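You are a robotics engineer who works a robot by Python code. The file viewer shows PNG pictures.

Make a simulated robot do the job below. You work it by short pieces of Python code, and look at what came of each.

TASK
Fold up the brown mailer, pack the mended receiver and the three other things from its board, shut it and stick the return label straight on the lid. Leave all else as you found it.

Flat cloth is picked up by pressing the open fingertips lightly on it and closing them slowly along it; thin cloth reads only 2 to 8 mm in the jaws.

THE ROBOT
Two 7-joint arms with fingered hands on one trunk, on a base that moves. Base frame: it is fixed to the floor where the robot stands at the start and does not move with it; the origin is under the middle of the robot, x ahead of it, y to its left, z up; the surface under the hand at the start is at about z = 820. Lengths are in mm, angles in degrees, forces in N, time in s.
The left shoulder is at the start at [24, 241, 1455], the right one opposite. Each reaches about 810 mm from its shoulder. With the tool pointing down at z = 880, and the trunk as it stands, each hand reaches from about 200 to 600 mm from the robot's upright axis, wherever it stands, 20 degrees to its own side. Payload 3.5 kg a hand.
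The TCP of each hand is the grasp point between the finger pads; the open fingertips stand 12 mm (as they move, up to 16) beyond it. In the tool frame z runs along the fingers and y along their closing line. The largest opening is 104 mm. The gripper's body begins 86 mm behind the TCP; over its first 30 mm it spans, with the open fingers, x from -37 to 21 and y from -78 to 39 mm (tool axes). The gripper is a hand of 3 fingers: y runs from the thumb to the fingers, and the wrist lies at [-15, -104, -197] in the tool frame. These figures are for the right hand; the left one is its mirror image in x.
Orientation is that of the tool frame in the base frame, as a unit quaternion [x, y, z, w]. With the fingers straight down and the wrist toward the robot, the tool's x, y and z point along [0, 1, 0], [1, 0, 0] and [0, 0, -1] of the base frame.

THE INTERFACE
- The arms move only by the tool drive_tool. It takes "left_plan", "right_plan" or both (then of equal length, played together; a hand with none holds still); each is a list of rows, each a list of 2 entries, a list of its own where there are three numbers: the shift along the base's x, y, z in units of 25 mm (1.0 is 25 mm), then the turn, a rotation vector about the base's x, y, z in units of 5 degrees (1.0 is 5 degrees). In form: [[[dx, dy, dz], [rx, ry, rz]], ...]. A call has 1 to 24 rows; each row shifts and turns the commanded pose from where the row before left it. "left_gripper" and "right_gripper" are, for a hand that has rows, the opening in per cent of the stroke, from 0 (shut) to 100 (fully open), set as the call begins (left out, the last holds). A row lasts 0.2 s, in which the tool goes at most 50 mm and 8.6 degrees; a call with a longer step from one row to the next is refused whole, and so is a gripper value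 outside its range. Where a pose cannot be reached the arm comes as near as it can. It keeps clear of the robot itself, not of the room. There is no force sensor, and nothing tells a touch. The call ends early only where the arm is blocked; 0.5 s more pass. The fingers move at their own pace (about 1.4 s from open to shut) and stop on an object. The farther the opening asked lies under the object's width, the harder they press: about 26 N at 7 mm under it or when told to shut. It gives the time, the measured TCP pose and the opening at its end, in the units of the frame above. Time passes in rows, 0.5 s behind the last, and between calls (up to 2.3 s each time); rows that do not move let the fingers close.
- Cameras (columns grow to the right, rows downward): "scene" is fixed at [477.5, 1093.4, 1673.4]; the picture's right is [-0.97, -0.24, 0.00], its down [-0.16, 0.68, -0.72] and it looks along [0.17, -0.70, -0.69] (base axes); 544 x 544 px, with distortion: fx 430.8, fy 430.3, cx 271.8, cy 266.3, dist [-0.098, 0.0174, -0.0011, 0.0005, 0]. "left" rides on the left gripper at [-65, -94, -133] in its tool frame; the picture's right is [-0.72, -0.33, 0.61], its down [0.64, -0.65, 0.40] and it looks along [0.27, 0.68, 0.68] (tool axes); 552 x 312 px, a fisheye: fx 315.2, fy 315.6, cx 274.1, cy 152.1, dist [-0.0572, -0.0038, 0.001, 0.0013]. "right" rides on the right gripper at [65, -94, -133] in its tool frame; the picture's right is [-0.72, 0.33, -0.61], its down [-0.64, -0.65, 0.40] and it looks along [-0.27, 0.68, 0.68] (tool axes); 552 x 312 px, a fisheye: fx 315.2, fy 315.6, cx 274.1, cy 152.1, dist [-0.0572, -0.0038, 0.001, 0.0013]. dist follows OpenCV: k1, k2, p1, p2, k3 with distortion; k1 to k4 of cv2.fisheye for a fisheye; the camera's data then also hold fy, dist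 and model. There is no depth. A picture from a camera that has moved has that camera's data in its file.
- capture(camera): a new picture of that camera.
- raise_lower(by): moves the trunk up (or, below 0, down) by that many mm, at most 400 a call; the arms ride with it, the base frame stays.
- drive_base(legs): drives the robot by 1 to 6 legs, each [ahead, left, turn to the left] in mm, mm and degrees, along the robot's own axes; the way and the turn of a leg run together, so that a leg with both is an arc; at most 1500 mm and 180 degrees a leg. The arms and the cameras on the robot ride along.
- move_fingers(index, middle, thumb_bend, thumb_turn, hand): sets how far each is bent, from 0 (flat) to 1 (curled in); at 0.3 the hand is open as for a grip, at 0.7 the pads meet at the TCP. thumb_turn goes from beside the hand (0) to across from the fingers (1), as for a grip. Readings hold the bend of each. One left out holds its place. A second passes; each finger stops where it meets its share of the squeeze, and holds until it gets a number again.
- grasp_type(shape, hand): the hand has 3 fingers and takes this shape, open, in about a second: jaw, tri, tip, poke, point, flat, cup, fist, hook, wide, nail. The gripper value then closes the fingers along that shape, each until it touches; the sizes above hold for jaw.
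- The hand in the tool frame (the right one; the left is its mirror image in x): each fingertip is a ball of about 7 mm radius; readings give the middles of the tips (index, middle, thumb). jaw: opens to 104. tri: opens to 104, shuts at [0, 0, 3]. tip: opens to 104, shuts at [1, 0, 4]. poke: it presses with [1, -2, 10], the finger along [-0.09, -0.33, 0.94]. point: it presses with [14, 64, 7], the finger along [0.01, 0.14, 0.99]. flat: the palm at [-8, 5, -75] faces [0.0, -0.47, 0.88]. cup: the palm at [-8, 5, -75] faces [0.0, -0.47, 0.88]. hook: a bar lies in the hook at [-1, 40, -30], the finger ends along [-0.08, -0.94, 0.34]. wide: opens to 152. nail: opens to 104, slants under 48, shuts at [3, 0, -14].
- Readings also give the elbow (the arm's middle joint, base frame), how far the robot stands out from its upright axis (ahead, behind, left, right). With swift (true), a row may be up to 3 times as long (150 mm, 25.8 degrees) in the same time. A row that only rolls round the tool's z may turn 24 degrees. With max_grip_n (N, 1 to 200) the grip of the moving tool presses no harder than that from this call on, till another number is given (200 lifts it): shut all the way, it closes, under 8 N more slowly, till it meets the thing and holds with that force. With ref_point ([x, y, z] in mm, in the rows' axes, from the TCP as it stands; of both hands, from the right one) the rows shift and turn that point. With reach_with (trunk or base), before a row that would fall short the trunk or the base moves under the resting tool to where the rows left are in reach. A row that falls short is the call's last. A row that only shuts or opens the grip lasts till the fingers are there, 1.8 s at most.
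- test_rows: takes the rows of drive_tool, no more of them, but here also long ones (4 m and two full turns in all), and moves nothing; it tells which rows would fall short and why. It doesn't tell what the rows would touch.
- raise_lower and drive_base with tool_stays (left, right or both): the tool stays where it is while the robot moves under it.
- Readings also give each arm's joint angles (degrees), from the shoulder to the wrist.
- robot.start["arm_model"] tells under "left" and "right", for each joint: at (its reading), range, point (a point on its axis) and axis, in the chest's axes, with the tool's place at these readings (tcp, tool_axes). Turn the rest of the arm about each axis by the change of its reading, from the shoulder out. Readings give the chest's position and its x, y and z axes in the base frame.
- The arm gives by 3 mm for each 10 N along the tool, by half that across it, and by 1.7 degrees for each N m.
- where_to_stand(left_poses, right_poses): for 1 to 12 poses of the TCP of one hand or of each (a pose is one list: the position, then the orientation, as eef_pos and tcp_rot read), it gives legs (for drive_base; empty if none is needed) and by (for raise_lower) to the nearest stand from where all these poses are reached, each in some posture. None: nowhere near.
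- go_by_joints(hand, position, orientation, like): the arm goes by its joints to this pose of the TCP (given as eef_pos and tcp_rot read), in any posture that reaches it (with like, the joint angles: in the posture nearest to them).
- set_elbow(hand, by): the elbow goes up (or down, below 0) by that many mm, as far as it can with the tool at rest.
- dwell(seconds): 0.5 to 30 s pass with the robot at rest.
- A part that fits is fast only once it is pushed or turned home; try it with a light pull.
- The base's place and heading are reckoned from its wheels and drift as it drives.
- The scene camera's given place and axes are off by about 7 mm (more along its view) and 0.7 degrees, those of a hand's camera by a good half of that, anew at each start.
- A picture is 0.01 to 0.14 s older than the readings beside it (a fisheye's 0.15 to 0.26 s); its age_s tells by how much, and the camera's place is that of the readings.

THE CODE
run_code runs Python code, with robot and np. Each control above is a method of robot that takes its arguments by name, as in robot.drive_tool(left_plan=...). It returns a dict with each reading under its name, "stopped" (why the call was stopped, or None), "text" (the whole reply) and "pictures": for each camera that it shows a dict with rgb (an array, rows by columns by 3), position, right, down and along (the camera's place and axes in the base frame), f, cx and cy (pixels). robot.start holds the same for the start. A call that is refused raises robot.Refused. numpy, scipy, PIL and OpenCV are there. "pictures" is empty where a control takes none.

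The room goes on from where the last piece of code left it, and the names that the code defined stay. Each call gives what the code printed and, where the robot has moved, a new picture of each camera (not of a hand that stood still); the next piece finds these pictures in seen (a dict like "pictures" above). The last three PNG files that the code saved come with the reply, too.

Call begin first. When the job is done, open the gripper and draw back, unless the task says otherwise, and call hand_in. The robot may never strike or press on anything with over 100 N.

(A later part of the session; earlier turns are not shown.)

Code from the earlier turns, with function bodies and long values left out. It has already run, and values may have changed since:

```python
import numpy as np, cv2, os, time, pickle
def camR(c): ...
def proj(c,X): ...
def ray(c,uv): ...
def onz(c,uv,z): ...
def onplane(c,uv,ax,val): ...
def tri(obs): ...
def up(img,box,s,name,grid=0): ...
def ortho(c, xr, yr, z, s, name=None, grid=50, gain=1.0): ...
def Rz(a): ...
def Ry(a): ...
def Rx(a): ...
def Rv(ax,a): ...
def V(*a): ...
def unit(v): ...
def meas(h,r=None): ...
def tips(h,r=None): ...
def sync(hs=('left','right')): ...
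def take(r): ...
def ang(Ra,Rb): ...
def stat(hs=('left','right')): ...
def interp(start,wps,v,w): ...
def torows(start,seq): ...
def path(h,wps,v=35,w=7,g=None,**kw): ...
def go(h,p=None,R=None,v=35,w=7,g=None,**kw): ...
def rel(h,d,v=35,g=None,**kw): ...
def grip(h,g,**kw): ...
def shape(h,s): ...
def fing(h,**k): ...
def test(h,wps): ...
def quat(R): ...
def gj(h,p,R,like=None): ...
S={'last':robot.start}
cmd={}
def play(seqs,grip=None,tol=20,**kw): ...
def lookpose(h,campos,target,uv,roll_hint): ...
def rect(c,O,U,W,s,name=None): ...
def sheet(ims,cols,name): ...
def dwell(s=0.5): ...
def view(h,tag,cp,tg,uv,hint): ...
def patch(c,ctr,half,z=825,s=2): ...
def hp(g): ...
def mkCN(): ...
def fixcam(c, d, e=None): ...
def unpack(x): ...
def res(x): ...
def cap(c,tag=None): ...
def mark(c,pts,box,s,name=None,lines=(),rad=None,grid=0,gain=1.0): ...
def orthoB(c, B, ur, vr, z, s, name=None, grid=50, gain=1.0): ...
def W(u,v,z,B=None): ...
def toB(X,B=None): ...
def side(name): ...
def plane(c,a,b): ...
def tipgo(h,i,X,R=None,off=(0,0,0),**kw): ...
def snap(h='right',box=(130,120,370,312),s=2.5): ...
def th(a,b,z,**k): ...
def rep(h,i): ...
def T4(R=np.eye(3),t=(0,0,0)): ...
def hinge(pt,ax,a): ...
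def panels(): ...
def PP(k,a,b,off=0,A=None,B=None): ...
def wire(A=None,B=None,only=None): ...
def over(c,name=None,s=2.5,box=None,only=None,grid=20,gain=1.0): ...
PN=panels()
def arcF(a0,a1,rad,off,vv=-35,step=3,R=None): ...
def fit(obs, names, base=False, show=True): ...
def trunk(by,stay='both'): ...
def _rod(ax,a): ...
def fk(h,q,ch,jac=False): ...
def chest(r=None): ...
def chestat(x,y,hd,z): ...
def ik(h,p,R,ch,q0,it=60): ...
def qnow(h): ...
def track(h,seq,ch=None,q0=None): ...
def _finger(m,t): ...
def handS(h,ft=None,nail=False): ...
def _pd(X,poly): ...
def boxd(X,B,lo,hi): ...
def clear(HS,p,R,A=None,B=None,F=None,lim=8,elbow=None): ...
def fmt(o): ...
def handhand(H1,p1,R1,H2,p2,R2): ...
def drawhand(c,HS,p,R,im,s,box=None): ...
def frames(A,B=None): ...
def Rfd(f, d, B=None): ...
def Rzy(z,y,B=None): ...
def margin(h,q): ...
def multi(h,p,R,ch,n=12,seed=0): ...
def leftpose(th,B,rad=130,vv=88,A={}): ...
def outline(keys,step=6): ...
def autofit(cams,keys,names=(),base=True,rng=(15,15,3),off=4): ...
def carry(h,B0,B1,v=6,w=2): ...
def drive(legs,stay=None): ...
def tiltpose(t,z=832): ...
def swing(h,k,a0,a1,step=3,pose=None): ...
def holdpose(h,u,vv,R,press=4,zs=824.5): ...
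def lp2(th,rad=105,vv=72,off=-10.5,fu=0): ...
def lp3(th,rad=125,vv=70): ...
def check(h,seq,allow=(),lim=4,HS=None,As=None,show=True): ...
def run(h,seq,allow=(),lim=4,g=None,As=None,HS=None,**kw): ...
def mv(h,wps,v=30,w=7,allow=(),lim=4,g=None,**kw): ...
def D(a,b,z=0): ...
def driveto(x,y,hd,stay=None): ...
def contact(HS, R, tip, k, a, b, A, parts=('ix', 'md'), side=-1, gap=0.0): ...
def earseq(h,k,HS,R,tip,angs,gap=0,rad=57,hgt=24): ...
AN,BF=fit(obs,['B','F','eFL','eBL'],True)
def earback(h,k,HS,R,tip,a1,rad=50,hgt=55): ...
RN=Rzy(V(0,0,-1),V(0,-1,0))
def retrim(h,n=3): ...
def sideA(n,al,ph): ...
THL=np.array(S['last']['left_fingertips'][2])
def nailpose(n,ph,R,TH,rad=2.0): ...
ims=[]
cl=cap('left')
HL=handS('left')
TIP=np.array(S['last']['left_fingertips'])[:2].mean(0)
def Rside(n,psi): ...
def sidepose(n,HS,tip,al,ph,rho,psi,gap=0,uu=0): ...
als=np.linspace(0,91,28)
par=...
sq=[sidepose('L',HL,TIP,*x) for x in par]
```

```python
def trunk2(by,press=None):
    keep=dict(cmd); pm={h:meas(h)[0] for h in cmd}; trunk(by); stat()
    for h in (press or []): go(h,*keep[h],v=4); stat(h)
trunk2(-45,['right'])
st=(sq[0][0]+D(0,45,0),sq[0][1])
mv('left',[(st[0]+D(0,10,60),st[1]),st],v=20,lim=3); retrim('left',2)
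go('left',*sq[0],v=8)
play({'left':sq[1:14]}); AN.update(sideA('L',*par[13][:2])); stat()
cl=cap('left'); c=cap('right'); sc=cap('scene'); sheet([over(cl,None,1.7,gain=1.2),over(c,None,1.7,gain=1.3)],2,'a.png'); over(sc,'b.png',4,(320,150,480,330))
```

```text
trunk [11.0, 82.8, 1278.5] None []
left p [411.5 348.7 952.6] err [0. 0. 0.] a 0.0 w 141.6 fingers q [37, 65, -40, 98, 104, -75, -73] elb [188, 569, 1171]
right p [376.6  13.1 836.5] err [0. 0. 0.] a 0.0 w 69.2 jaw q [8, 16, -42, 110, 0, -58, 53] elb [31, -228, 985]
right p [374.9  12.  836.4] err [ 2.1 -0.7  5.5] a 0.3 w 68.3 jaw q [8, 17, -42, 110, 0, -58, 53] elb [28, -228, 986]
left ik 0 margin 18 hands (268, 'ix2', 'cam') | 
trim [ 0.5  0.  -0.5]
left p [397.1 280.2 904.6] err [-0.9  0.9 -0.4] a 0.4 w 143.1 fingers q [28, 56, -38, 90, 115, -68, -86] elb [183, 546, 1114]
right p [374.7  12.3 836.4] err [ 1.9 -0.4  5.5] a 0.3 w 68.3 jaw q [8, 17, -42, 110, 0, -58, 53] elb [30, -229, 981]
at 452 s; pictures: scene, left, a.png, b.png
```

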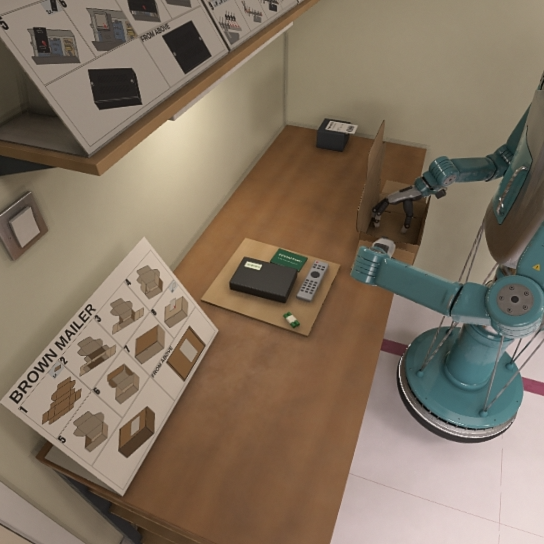

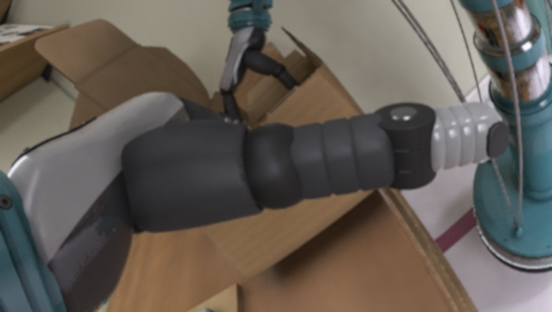

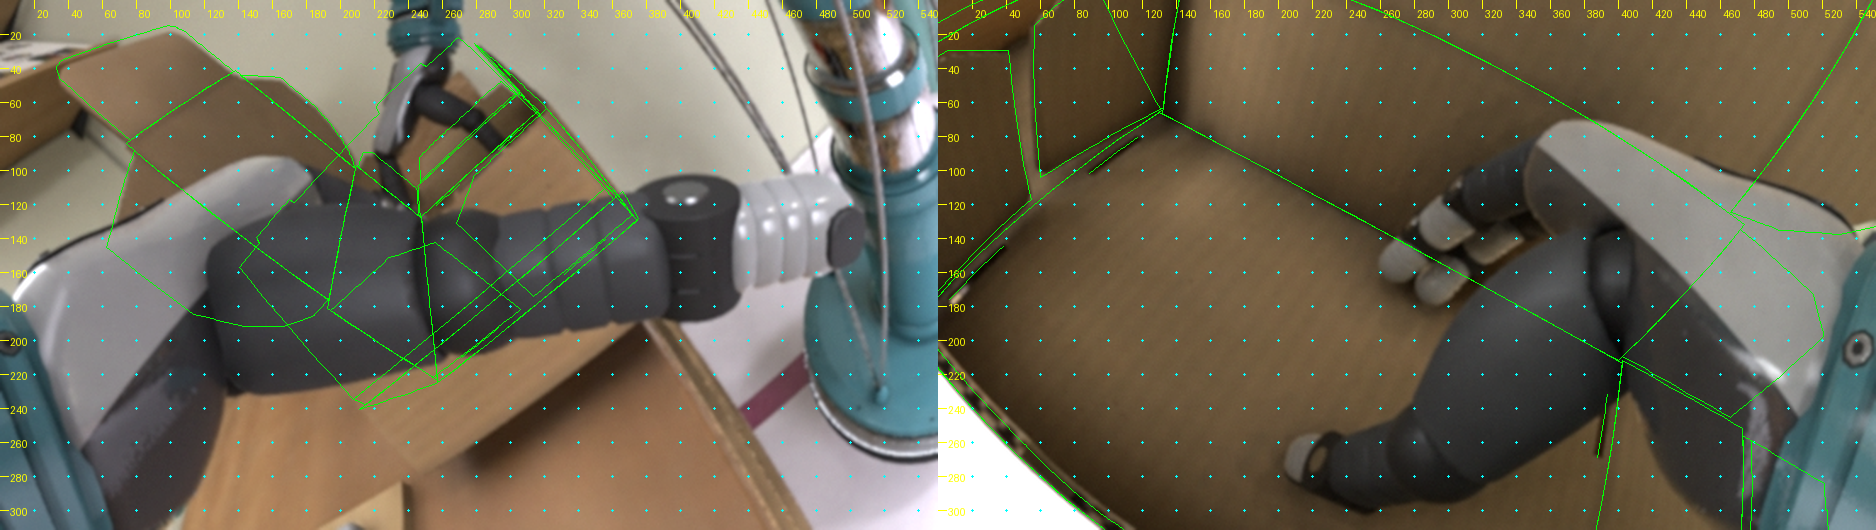

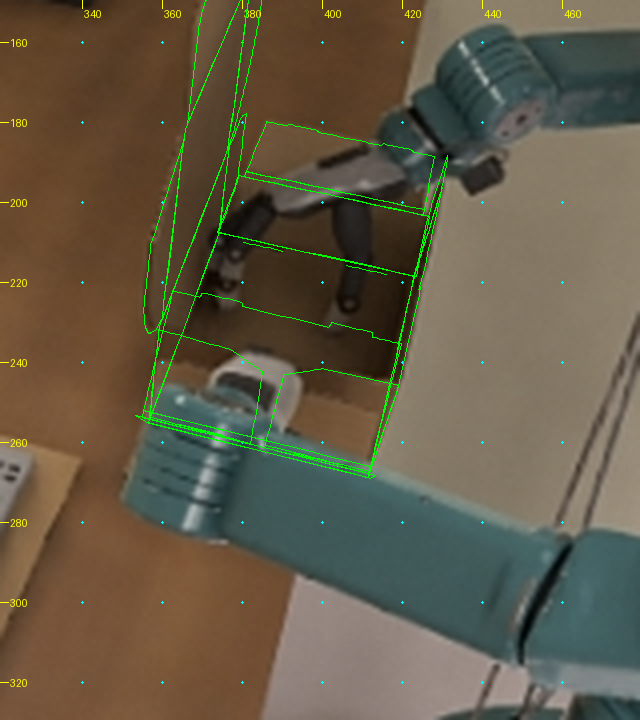

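```python
A,_=fit([(cl,(243,278),'oL',81,211),(cl,(323,66),'iL',-74,304),(cl,(380,188),'oL',(0,211),(50,211))],['oL','iL'])
path('left',[(cmd['left'][0]+D(0,40,25),None),(cmd['left'][0]+D(0,70,90),None)],v=12)
grip('left',60); mv('left',[(W(0,270,985),Rside('L',0))],lim=-5); dwell(1)
AN.update(sideA('L',0,70)); cl=cap('left'); sc=cap('scene'); over(cl,'a.png',2.5,gain=1.2); stat('left')
```

```text
{'oL': 13.5, 'iL': 61.1} [366.3  37.3  -8. ] res [3.9 7.8 4.1]
left ik 0 margin 38 hands (226, 'ix1', 'cam') | 
left p [404.5 305.8 983.6] err [ 0.6  1.1 -1.4] a 0.2 w 60.9 jaw q [41, 63, -40, 106, 101, -76, -61] elb [202, 566, 1164]
at 459 s; pictures: scene, left, a.png
```

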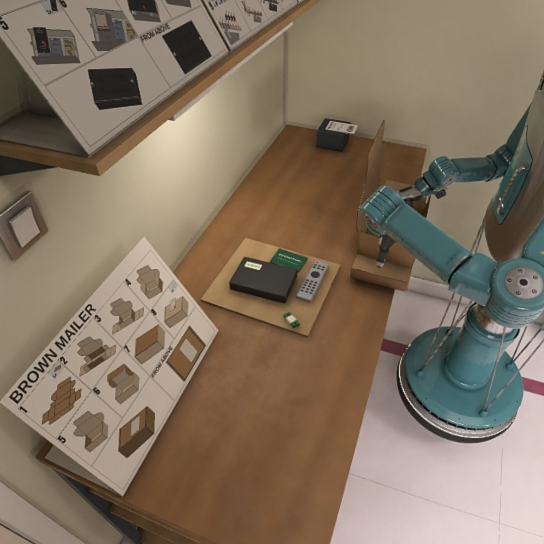

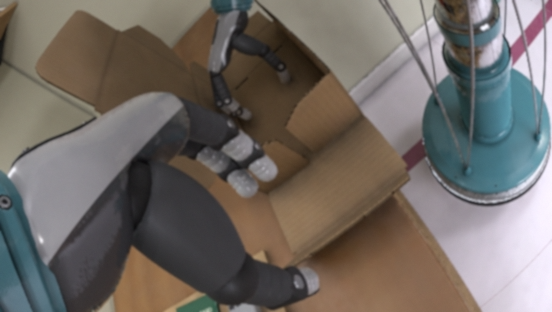

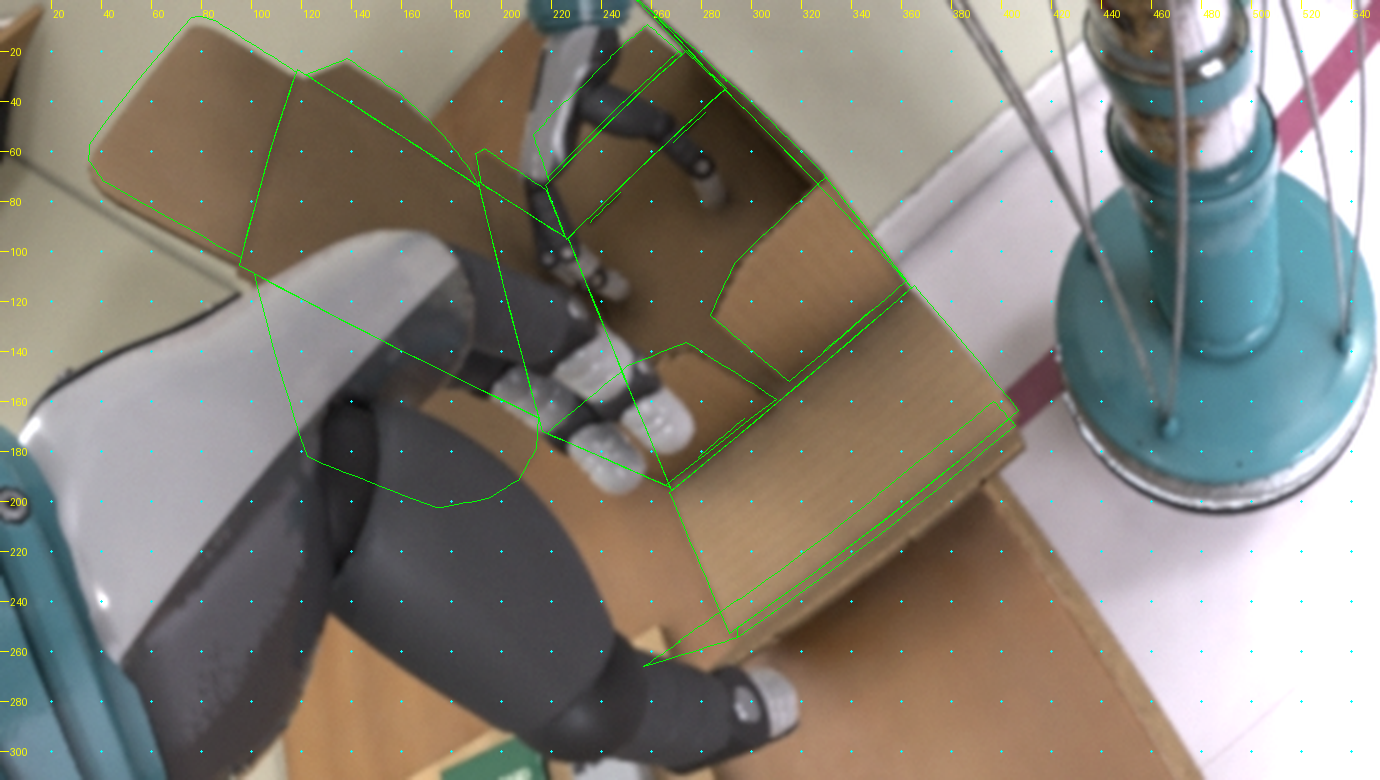

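```python
A,_=fit([(cl,(409,178),'iL',-74,304)],['iL']); ph0=A['iL']+A['sL']; print(ph0)
def pinchpose(n,al,ph,lag=0,rho=60):
    s=1 if n=='L' else -1; return PP('i'+n,0,s*(219+rho),-1.2,dict(AN,**sideA(n,al,ph))),Rside(n,90-al-ph+lag)
AN.update(sideA('L',0,ph0)); grip('left',40)
p,R=pinchpose('L',0,ph0); z=R[:,2]
mv('left',[(p-z*60,R),(p,R)],v=15,lim=2); grip('left',0,max_grip_n=20); stat('left')
als=np.linspace(0,72,25)[1:]; phs=np.interp(als,[0,30,72],[ph0,ph0,46]); sq=[pinchpose('L',a,b,a/72*6) for a,b in zip(als,phs)]
run('left',sq,allow=('iL',),As=[sideA('L',a,b) for a,b in zip(als,phs)]); AN.update(sideA('L',72,46)); stat()
cl=cap('left'); c=cap('right'); sc=cap('scene'); sheet([over(cl,None,1.7,gain=1.2),over(c,None,1.7,gain=1.3)],2,'a.png'); over(sc,'b.png',4,(320,150,480,330))
```

```text
{'iL': 23.8} [366.3  37.3  -8. ] res [1.4]
58.78078164058678
left ik 0 margin 34 hands (234, 'md3', 'ix3') | 
left p [401.  287.1 879.7] err [-0.1  2.1  1.1] a 0.2 w 1.7 jaw q [25, 50, -36, 74, 126, -76, -103] elb [183, 526, 1089]
left ik 0 margin 28 hands (92, 'ix1', 'cam') | ix3/iL:-5 md3/iL:-4 ix2/iL:-1 th3/iL:1 md2/iL:3 ix1/iL:10 th2/iL:10
left p [383.  159.9 967. ] err [-0.4  1.  -1.7] a 0.4 w 0.7 jaw q [59, 34, -63, 111, 70, -91, -23] elb [301, 436, 1129]
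right p [374.7  12.4 836.3] err [ 1.9 -0.3  5.4] a 0.3 w 68.2 jaw q [8, 17, -42, 110, 0, -58, 53] elb [30, -230, 982]
at 469 s; pictures: scene, left, a.png, b.png
```

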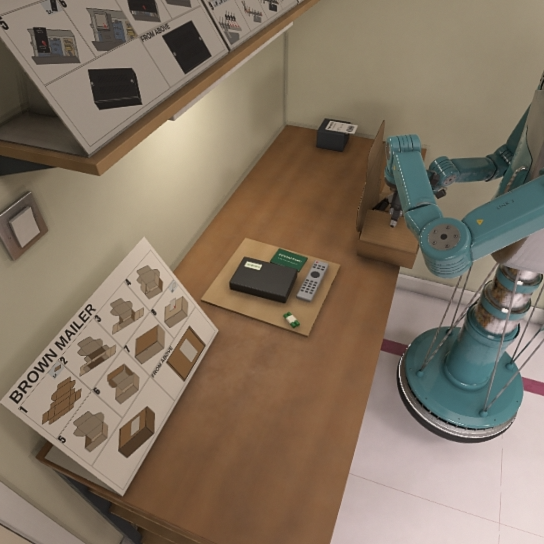

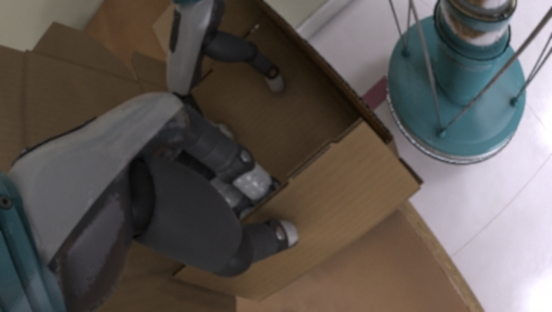

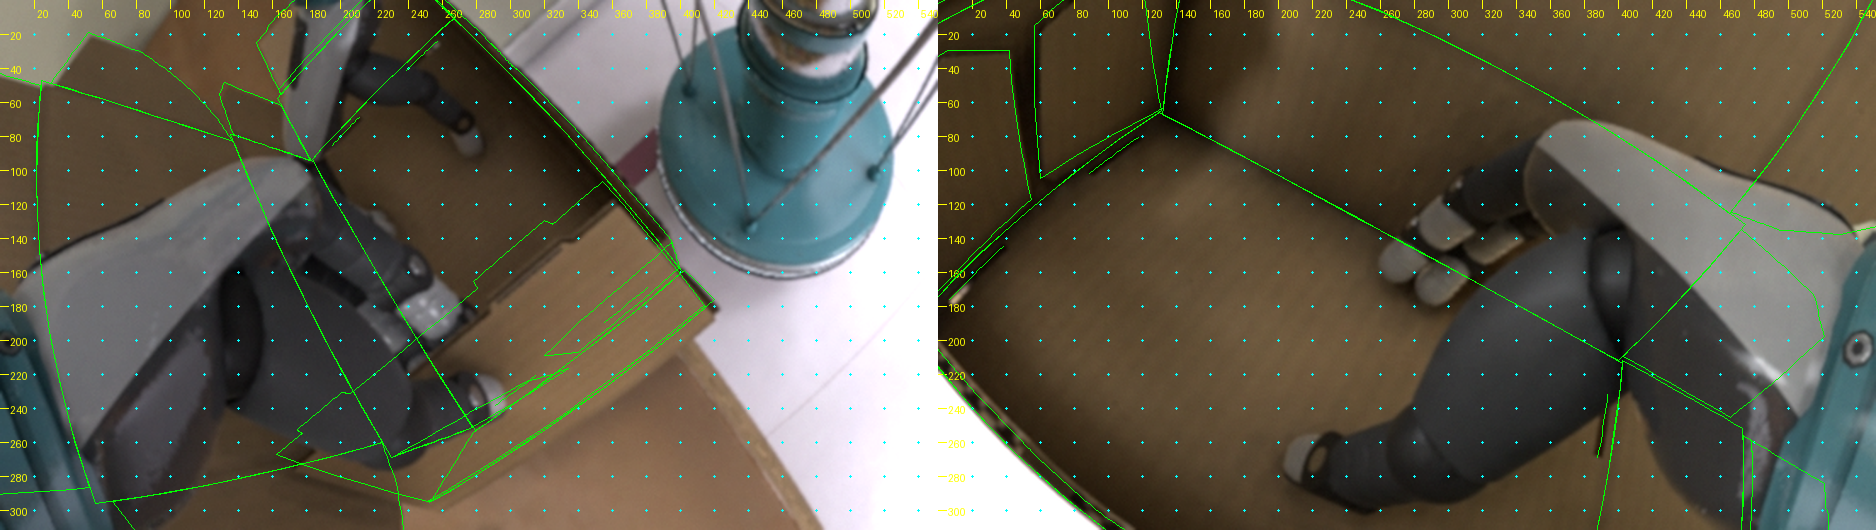

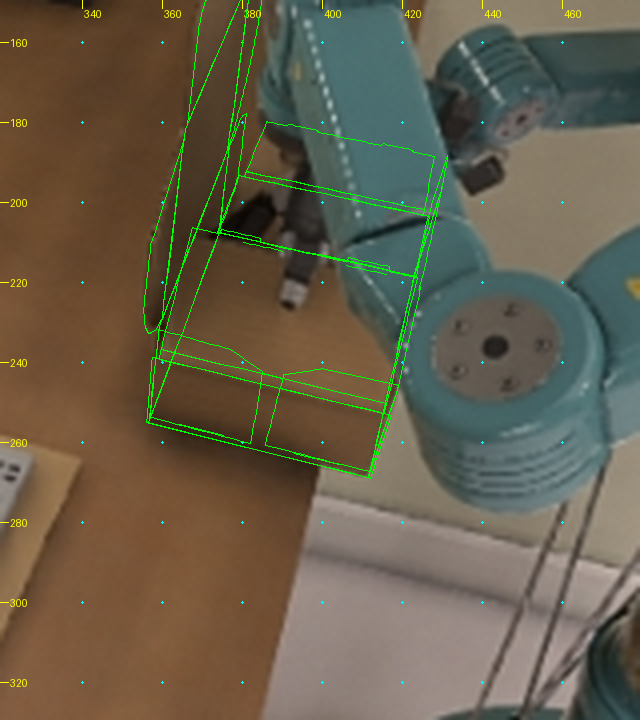

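```python
sq=[pinchpose('L',a,b,4) for a,b in zip(np.linspace(68,42,8),np.linspace(47,56,8))]
play({'left':sq}); grip('left',35,max_grip_n=200); AN.update(sideA('L',38,56))
z=cmd['left'][1][:,2]; rel('left',-z*55,v=15); dwell(1)
mv('left',[(W(0,235,1010),Rside('L',5))],lim=-5,g=60); dwell(.5)
cl=cap('left'); sc=cap('scene'); over(cl,'a.png',2.5,gain=1.2); over(sc,'b.png',4,(320,150,480,330))
```

```text
left ik 0 margin 32 hands (181, 'ix1', 'cam') |
at 476 s; pictures: scene, left, a.png, b.png
```

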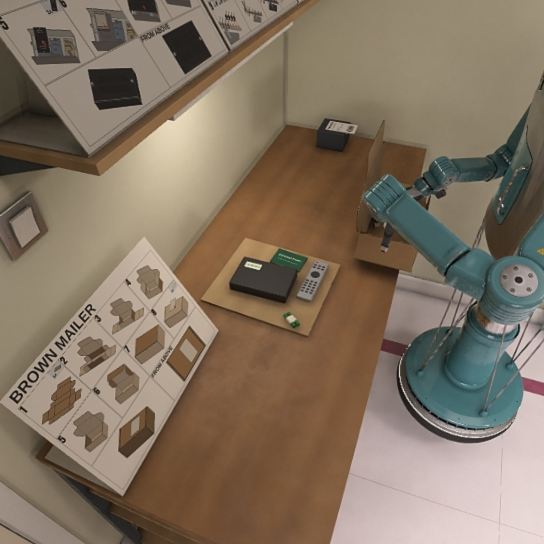

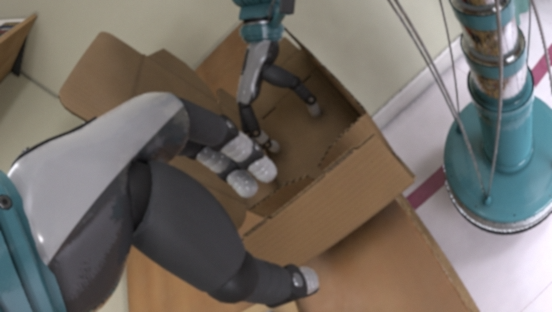

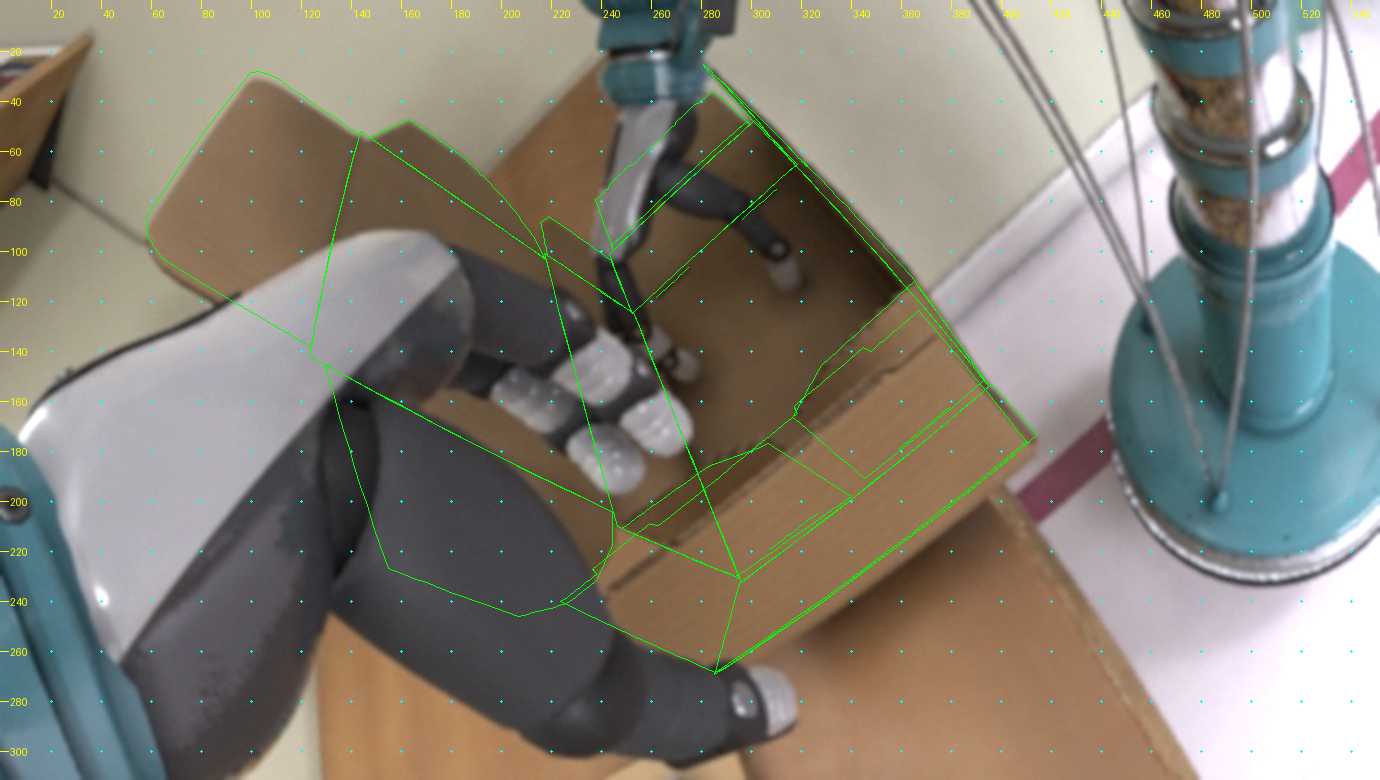

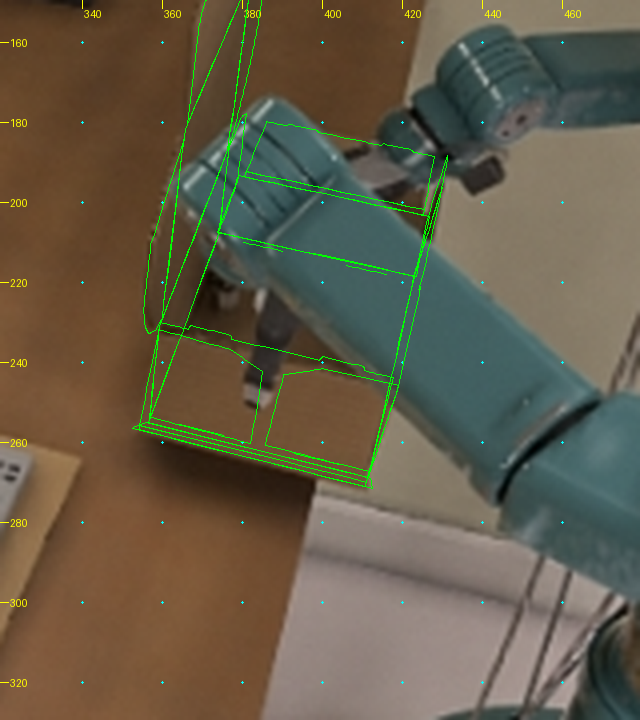

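```python
AN.update(sideA('L',37,51)); A,_=fit([(cl,(414,175),'oL',-81,211),(cl,(374,133),'iL',-74,304),(cl,(244,235),'iL',(0,304),(50,304))],['oL','iL']); al0=A['oL']; ph0=A['iL']+A['sL']; AN.update(sideA('L',al0,ph0)); print(al0,ph0)
def contact(HS,R,tip,k,a,b,A,parts=('ix','md'),side=-1,gap=0.0,also=()):
    F=frames(A);T=F[k];n=T[:3,2]*side;N,C,r=HS;m=np.array([x[:2] in parts for x in N]);p=(T@V(a,b,-1.2,1))[:3]-R@tip
    for s in np.arange(60,-20,-0.5):
        d=99
        for kk in (k,)+tuple(also):
            Y=(p+n*s+C[m]@R.T-F[kk][:3,3])@F[kk][:3,:3];Y[:,2]+=1.2;d=min(d,(_pd(Y,PN[kk][3])-1.3-r[m]).min())
        if d<0: break
    return p+n*(s+0.25+gap),R
grip('left',100); fing('left',index=0.17,middle=0.17); dwell(.6); ft=np.array(S['last']['left_fingertips']); print(ft); HL=handS('left'); THL=ft[2]
def thumbpose(n,HS,TH,al,ph,psi,gap=0):
    s=1 if n=='L' else -1; return contact(HS,Rside(n,psi),TH,'o'+n,0,s*(123.5+np.interp(al,[35,70],[79,70])),dict(AN,**sideA(n,al,ph)),parts=('th',),gap=gap,also=('s'+n,'i'+n))
als=np.linspace(al0,90,19); sq=[thumbpose('L',HL,THL,a,ph0,48) for a in als]
for a,(p,R) in list(zip(als,sq))[::3]: print(round(a),toB(p+R@THL),fmt(clear(HL,p,R,dict(AN,**sideA('L',a,ph0)),lim=12)))
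check('left',sq,As=[sideA('L',a,ph0) for a in als])
st=(sq[0][0]+D(0,25,0),sq[0][1]); wp=[(st[0]+D(0,70,60),st[1]),(st[0]+D(0,30,15),st[1]),st]; check('left',interp(cmd['left'],wp,15,6))
```

```text
{'oL': 37.3, 'iL': 25.7} [366.3  37.3  -8. ] res [1.3 1.1 1.1]
37.341613292881554 51.15101218307745
[[ -8.4  71.5  -3.9]
 [ 11.5  80.   -1.4]
 [ -0.2 -60.8   0.5]]
37 [  0.  193.4 861.7] palm/iL:-1 th2/sL:-0 th3/sL:-0 th3/oL:-0 th2/iL:0 th3/iL:1 th2/oL:2 ix1/iL:9 md1/iL:10
46 [ -0.  184.2 871.3] th3/oL:-0 th3/sL:-0 th2/sL:0 th2/oL:1 th2/iL:2 th3/iL:3 palm/iL:4 ix1/iL:4 md1/iL:4
55 [ -0.  173.7 879. ] th3/oL:-0 th3/sL:0 th2/sL:1 th2/oL:1 th2/iL:3 md1/iL:4 th3/iL:4 ix1/iL:6
64 [ -0.  163.7 884. ] th3/oL:-0 th2/sL:3 th2/oL:3 th3/sL:3 md1/iL:3 th2/iL:7 th3/iL:8 md2/iL:9 ix1/iL:10
72 [  0.  153.6 887.9] th3/oL:-0 th2/oL:5 th2/sL:5 th3/sL:5 md1/iL:6 md2/iL:6 th2/iL:10 th3/iL:11
81 [  0.  143.5 891.7] th3/oL:-0 th3/sL:7 th2/oL:8 th2/sL:8 th3/eBL:9 md2/iL:12
90 [  0.  132.9 894. ] th3/oL:-0 th3/eBL:1 th3/eFL:3 th3/sL:9 th2/oL:10 th2/sL:11
left ik 0 margin 31 hands (82, 'ix3', 'cam') | palm/iL:-1 th3/sL:-0 th2/sL:-0 th3/oL:-0 th2/iL:0 th2/oL:1 th3/eBL:1 th3/iL:1 md1/iL:3
left ik 0 margin 28 hands (148, 'ix3', 'cam') | md1/iL:3 ix1/iL:5 md2/iL:12 palm/iL:12
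at 479 s; pictures: scene, left
```

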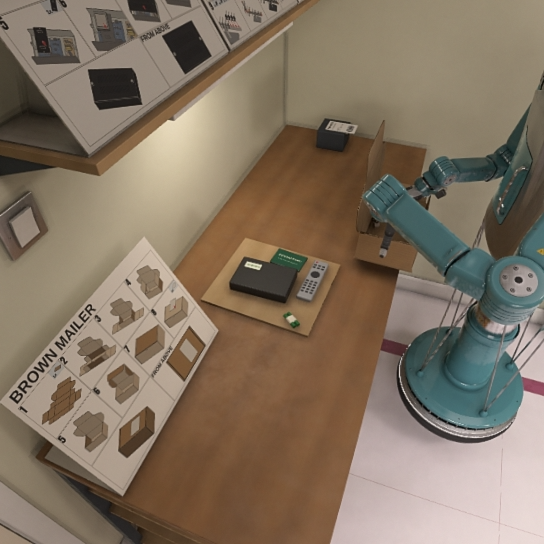

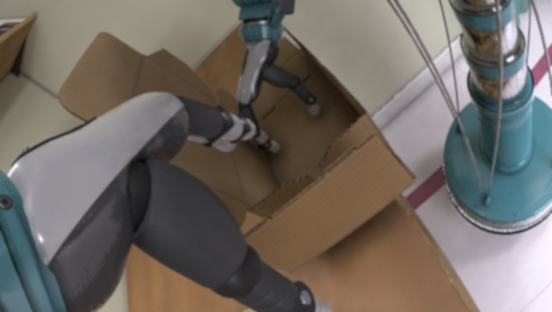

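```python
fing('left',index=0.06,middle=0.08); dwell(.5); HL=handS('left')
mv('left',wp,v=15,w=6,lim=2); retrim('left',2)
sq=[thumbpose('L',HL,THL,a,ph0,48,gap=-np.interp(a,[40,90],[1,5])) for a in als]
play({'left':sq}); AN.update(sideA('L',90,ph0)); stat(); rep('left',2)
cl=cap('left'); c=cap('right'); sc=cap('scene'); sheet([over(cl,None,1.7,gain=1.2),over(c,None,1.7,gain=1.6)],2,'a.png'); over(sc,'b.png',4,(320,150,480,330))
```

```text
left ik 0 margin 28 hands (143, 'ix3', 'cam') | md1/iL:5 ix1/iL:7 palm/iL:12
trim [-0.   2.  -1.9]
left p [380.4 125.6 940.8] err [1.7 1.5 1.3] a 0.4 w 139.3 fingers q [25, 38, -39, 87, 131, -62, -96] elb [189, 478, 1052]
right p [374.5  12.4 836.3] err [ 1.7 -0.3  5.4] a 0.3 w 68.3 jaw q [8, 17, -42, 110, 0, -58, 53] elb [29, -232, 985]
left err [1.7 1.5 1.3] tip [  2.2 130.3 894.3] [0.4, -61.9, 1.1]
at 490 s; pictures: scene, left, a.png, b.png
```

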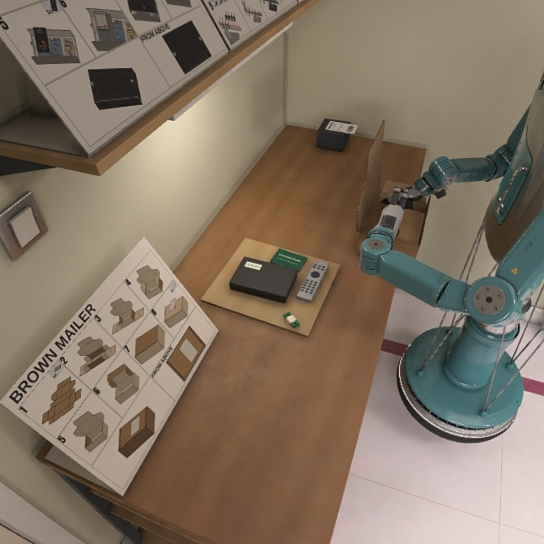

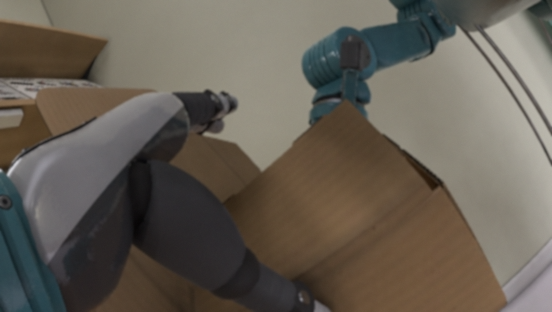

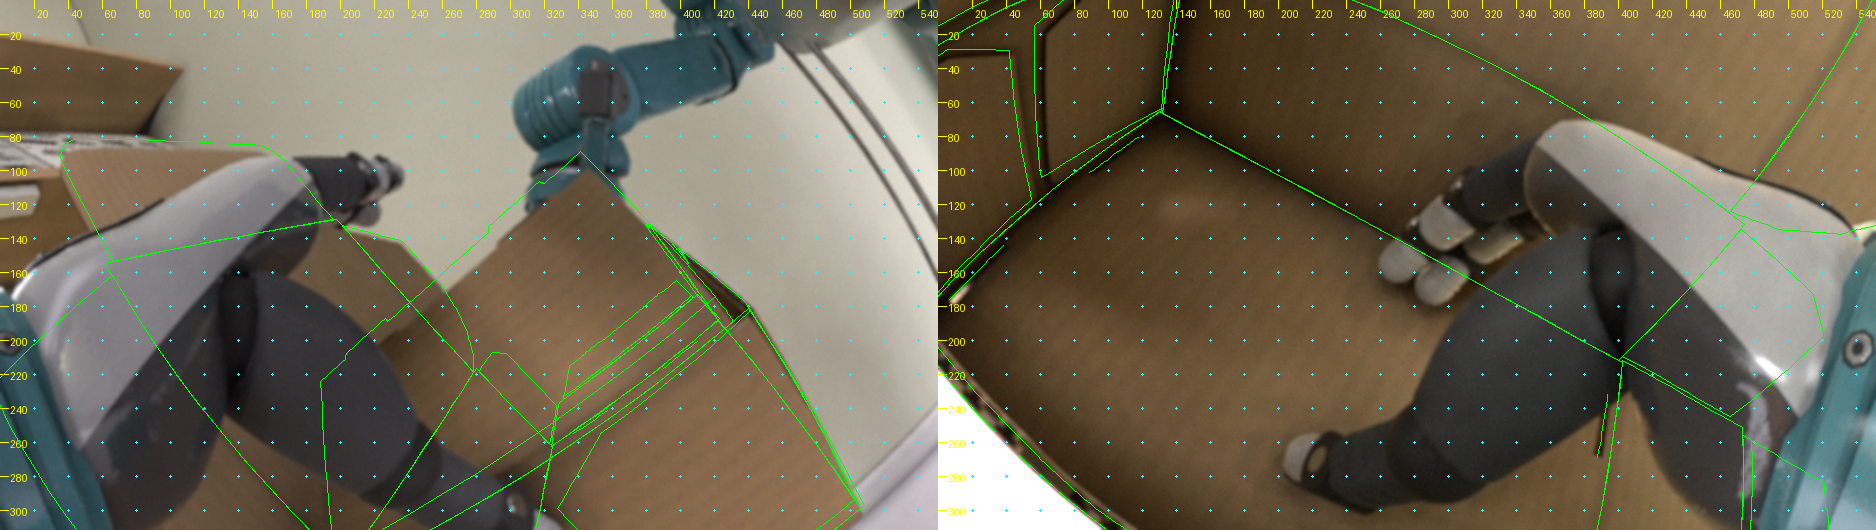

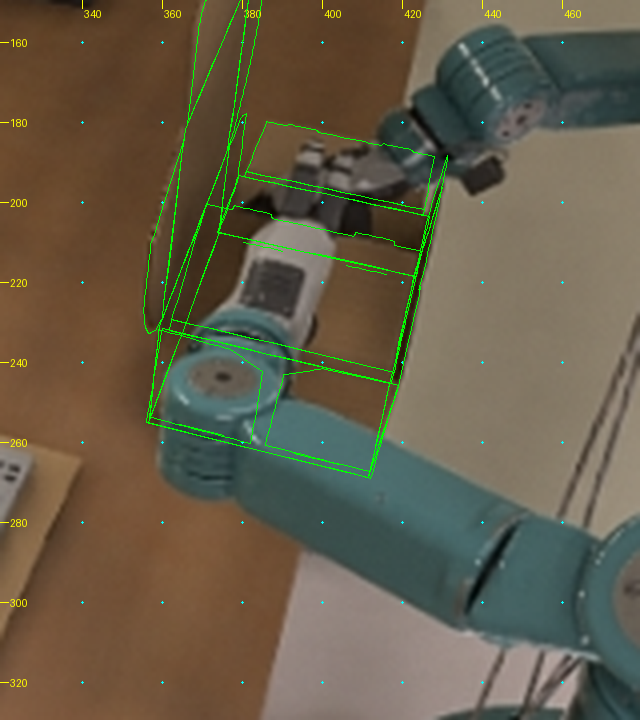

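```python
def rollpose(n,ph,rho=60,vT=127.5,zT=893,press=2.0,uu=0):
    s=1 if n=='L' else -1
    Fb=toB(PP('i'+n,0,s*(219+rho),-(9-press),dict(AN,**sideA(n,90,ph)))); Fb[1]*=s; T=V(0,vT,zT)
    d=Fb-T; L=np.linalg.norm(d); psi=np.degrees(np.arctan2(d[2],-d[1])); R=Rside(n,psi); m=(Fb+T)/2
    return W(uu,s*m[1],m[2])-R@V(0,0,3.3),R,float(np.clip((L-14.5)/1.04,0,100)),psi
for ph in(62,75,90,105,120,135,150,165,180): print(ph,np.round(rollpose('L',ph,zT=np.interp(ph,[110,150,180],[893,872,860]))[2:]))
T=cmd['left'][0]+cmd['left'][1]@THL; R=Rside('L',56); go('left',T-R@THL,R,w=3); grip('left',100); print(toB(tips('left')))
ims=[]
for ph in(62,75,90,105,120,135):
    p,R,g,psi=rollpose('L',ph,zT=np.interp(ph,[110,150,180],[893,872,860]))
    go('left',p,R,v=6,w=4,g=g); AN.update(sideA('L',90,ph)); t=toB(tips('left')); print(ph,round(g),S['last']['left_grip_width'],t[:2].mean(0),t[2],meas('left')[0]-cmd['left'][0])
    if ph in(90,135): ims+=[over(cap('left'),None,1.7,gain=1.2),over(cap('right'),None,1.7,gain=1.8)]
sheet(ims,2,'a.png')
```

```text
62 [66. 46.]
75 [63. 36.]
90 [59. 24.]
105 [55. 12.]
120 [50.  3.]
135 [43. -3.]
150 [32. -8.]
165 [ 20. -16.]
180 [  6. -24.]
[[ -6.2  60.1 992.6]
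 [ 11.   58.8 991.4]
 [ -0.1 130.1 893. ]]
62 66 79.8 [  4.   72.  949.8] [  1.  134.3 884.8] [ 1.1  0.5 -0.4]
75 63 68.5 [  2.3  70.1 935.5] [  0.1 133.3 890.4] [0.2 1.6 0.6]
90 59 53.5 [  3.   67.8 920. ] [  1.5 132.4 892. ] [0.9 0.6 0.4]
105 55 61.3 [  3.3  57.2 908.2] [  0.5 130.1 892.9] [1.  0.8 1.1]
120 50 43.9 [  4.4  68.  893.3] [  2.  129.7 890.9] [1.8 1.1 3. ]
135 43 40.1 [  4.5  74.8 877.8] [  1.  129.7 881.4] [2.2 1.  1.2]
at 498 s; pictures: scene, left, a.png
```

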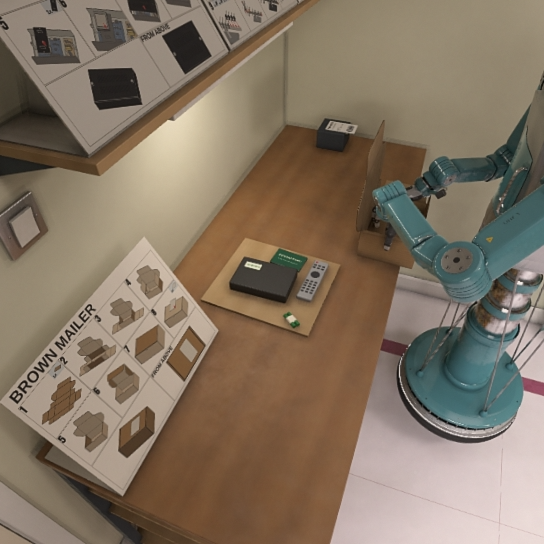

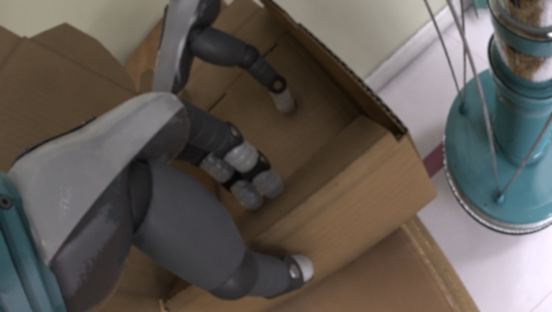

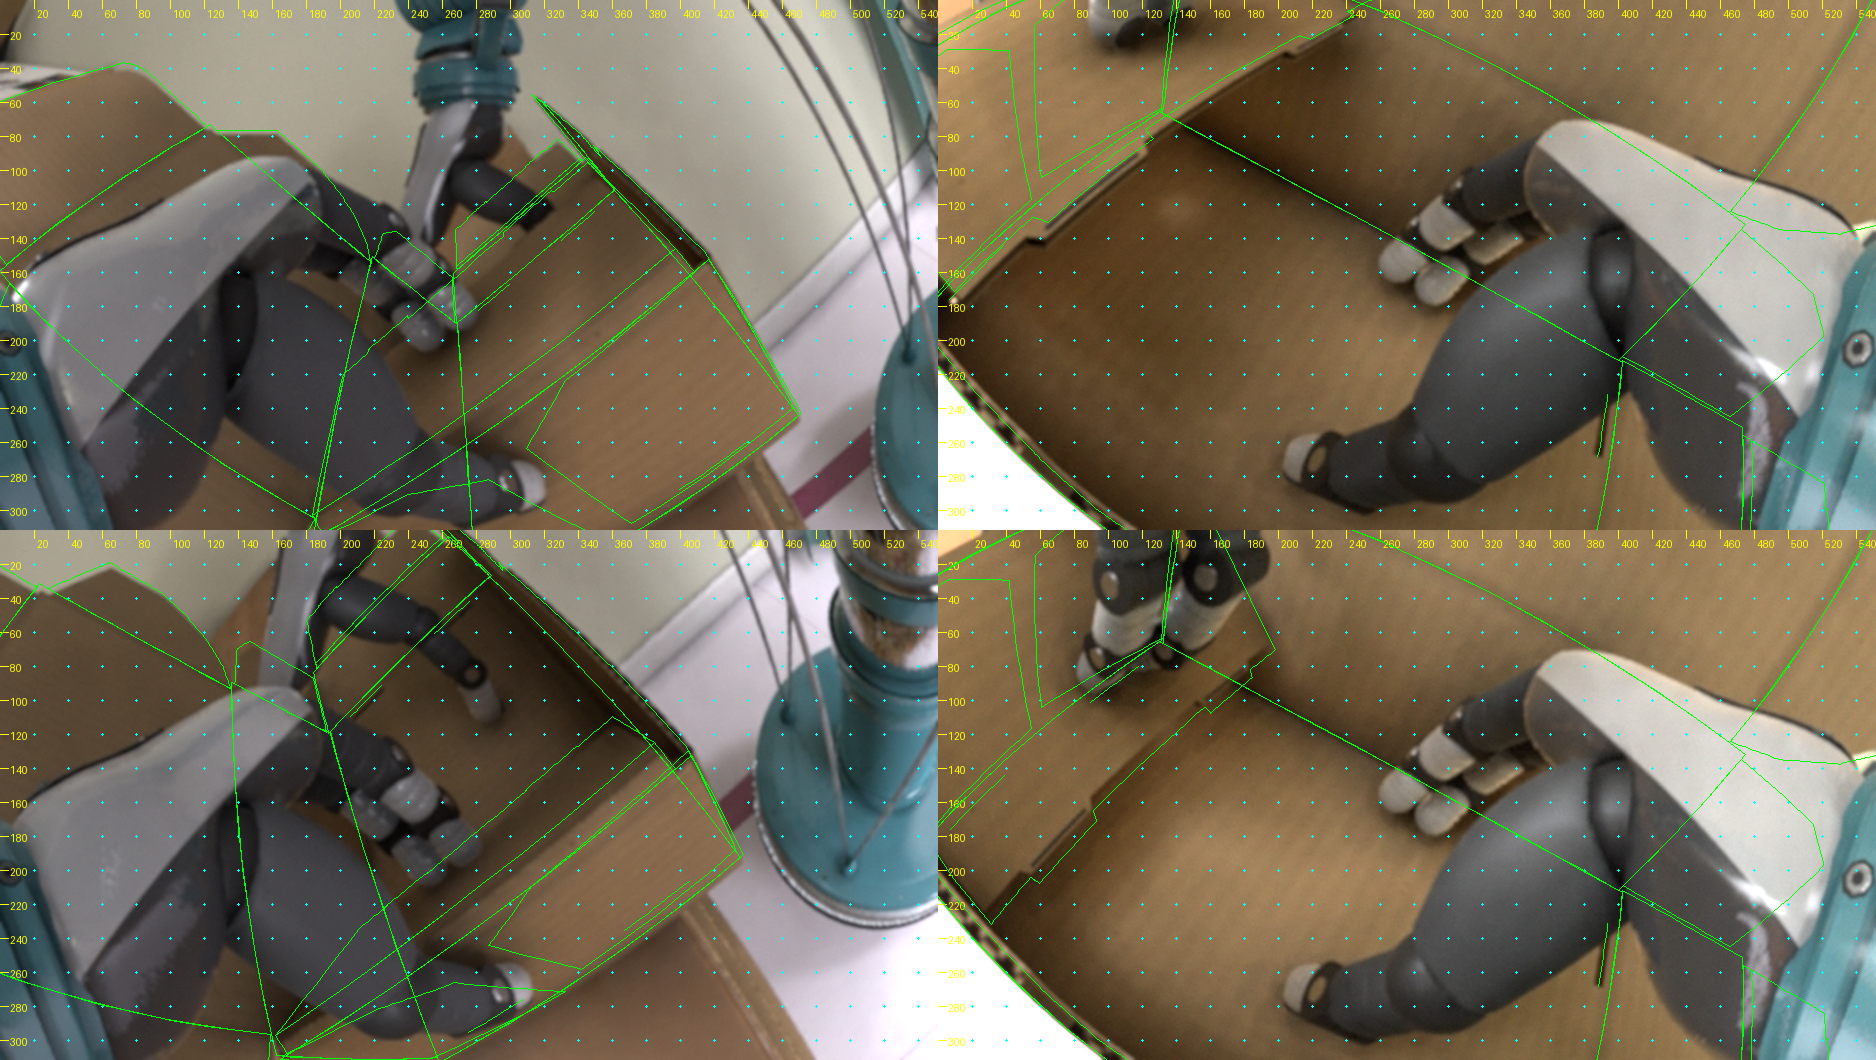

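```python
ims=[]
for ph,zT in((150,868),(163,858),(174,853),(181,851)):
    p,R,g,psi=rollpose('L',ph,rho=62,zT=zT,vT=128.5)
    go('left',p,R,v=5,w=3,g=g); AN.update(sideA('L',90,ph)); t=toB(tips('left')); print(ph,round(g),round(psi),S['last']['left_grip_width'],t[:2].mean(0),t[2],meas('left')[0]-cmd['left'][0])
    if ph in(163,): ims+=[over(cap('right'),None,3,(0,0,300,260),gain=1.8)]
grip('left',0); dwell(.5); t=toB(tips('left')); print(S['last']['left_grip_width'],t)
AN.update(sideA('L',90,180)); ims+=[up(np.clip(cap('right')['rgb']*1.8,0,255),(0,0,300,260),3,None)]
sheet(ims,2,'a.png'); over(cap('left'),'b.png',2.5,gain=1.3)
```

```text
150 34 -5 32.3 [  4.1  86.5 866.5] [  1.3 128.2 871.2] [1.6 1.3 2.2]
163 22 -4 21.8 [  2.7 100.7 862.6] [  0.1 130.  865. ] [1.1 3.7 4.8]
174 12 -4 16.1 [  3.9 107.  857. ] [  1.6 128.3 859. ] [2.1 1.1 4.1]
181 4 -5 12.0 [  1.9 110.5 855.6] [  0.1 128.9 858.3] [-0.2  0.1  5. ]
12.0 [[ -1.  112.8 855.7]
 [ 11.2 111.  856.4]
 [  1.5 128.6 858.1]]
at 503 s; pictures: scene, left, a.png, b.png
```

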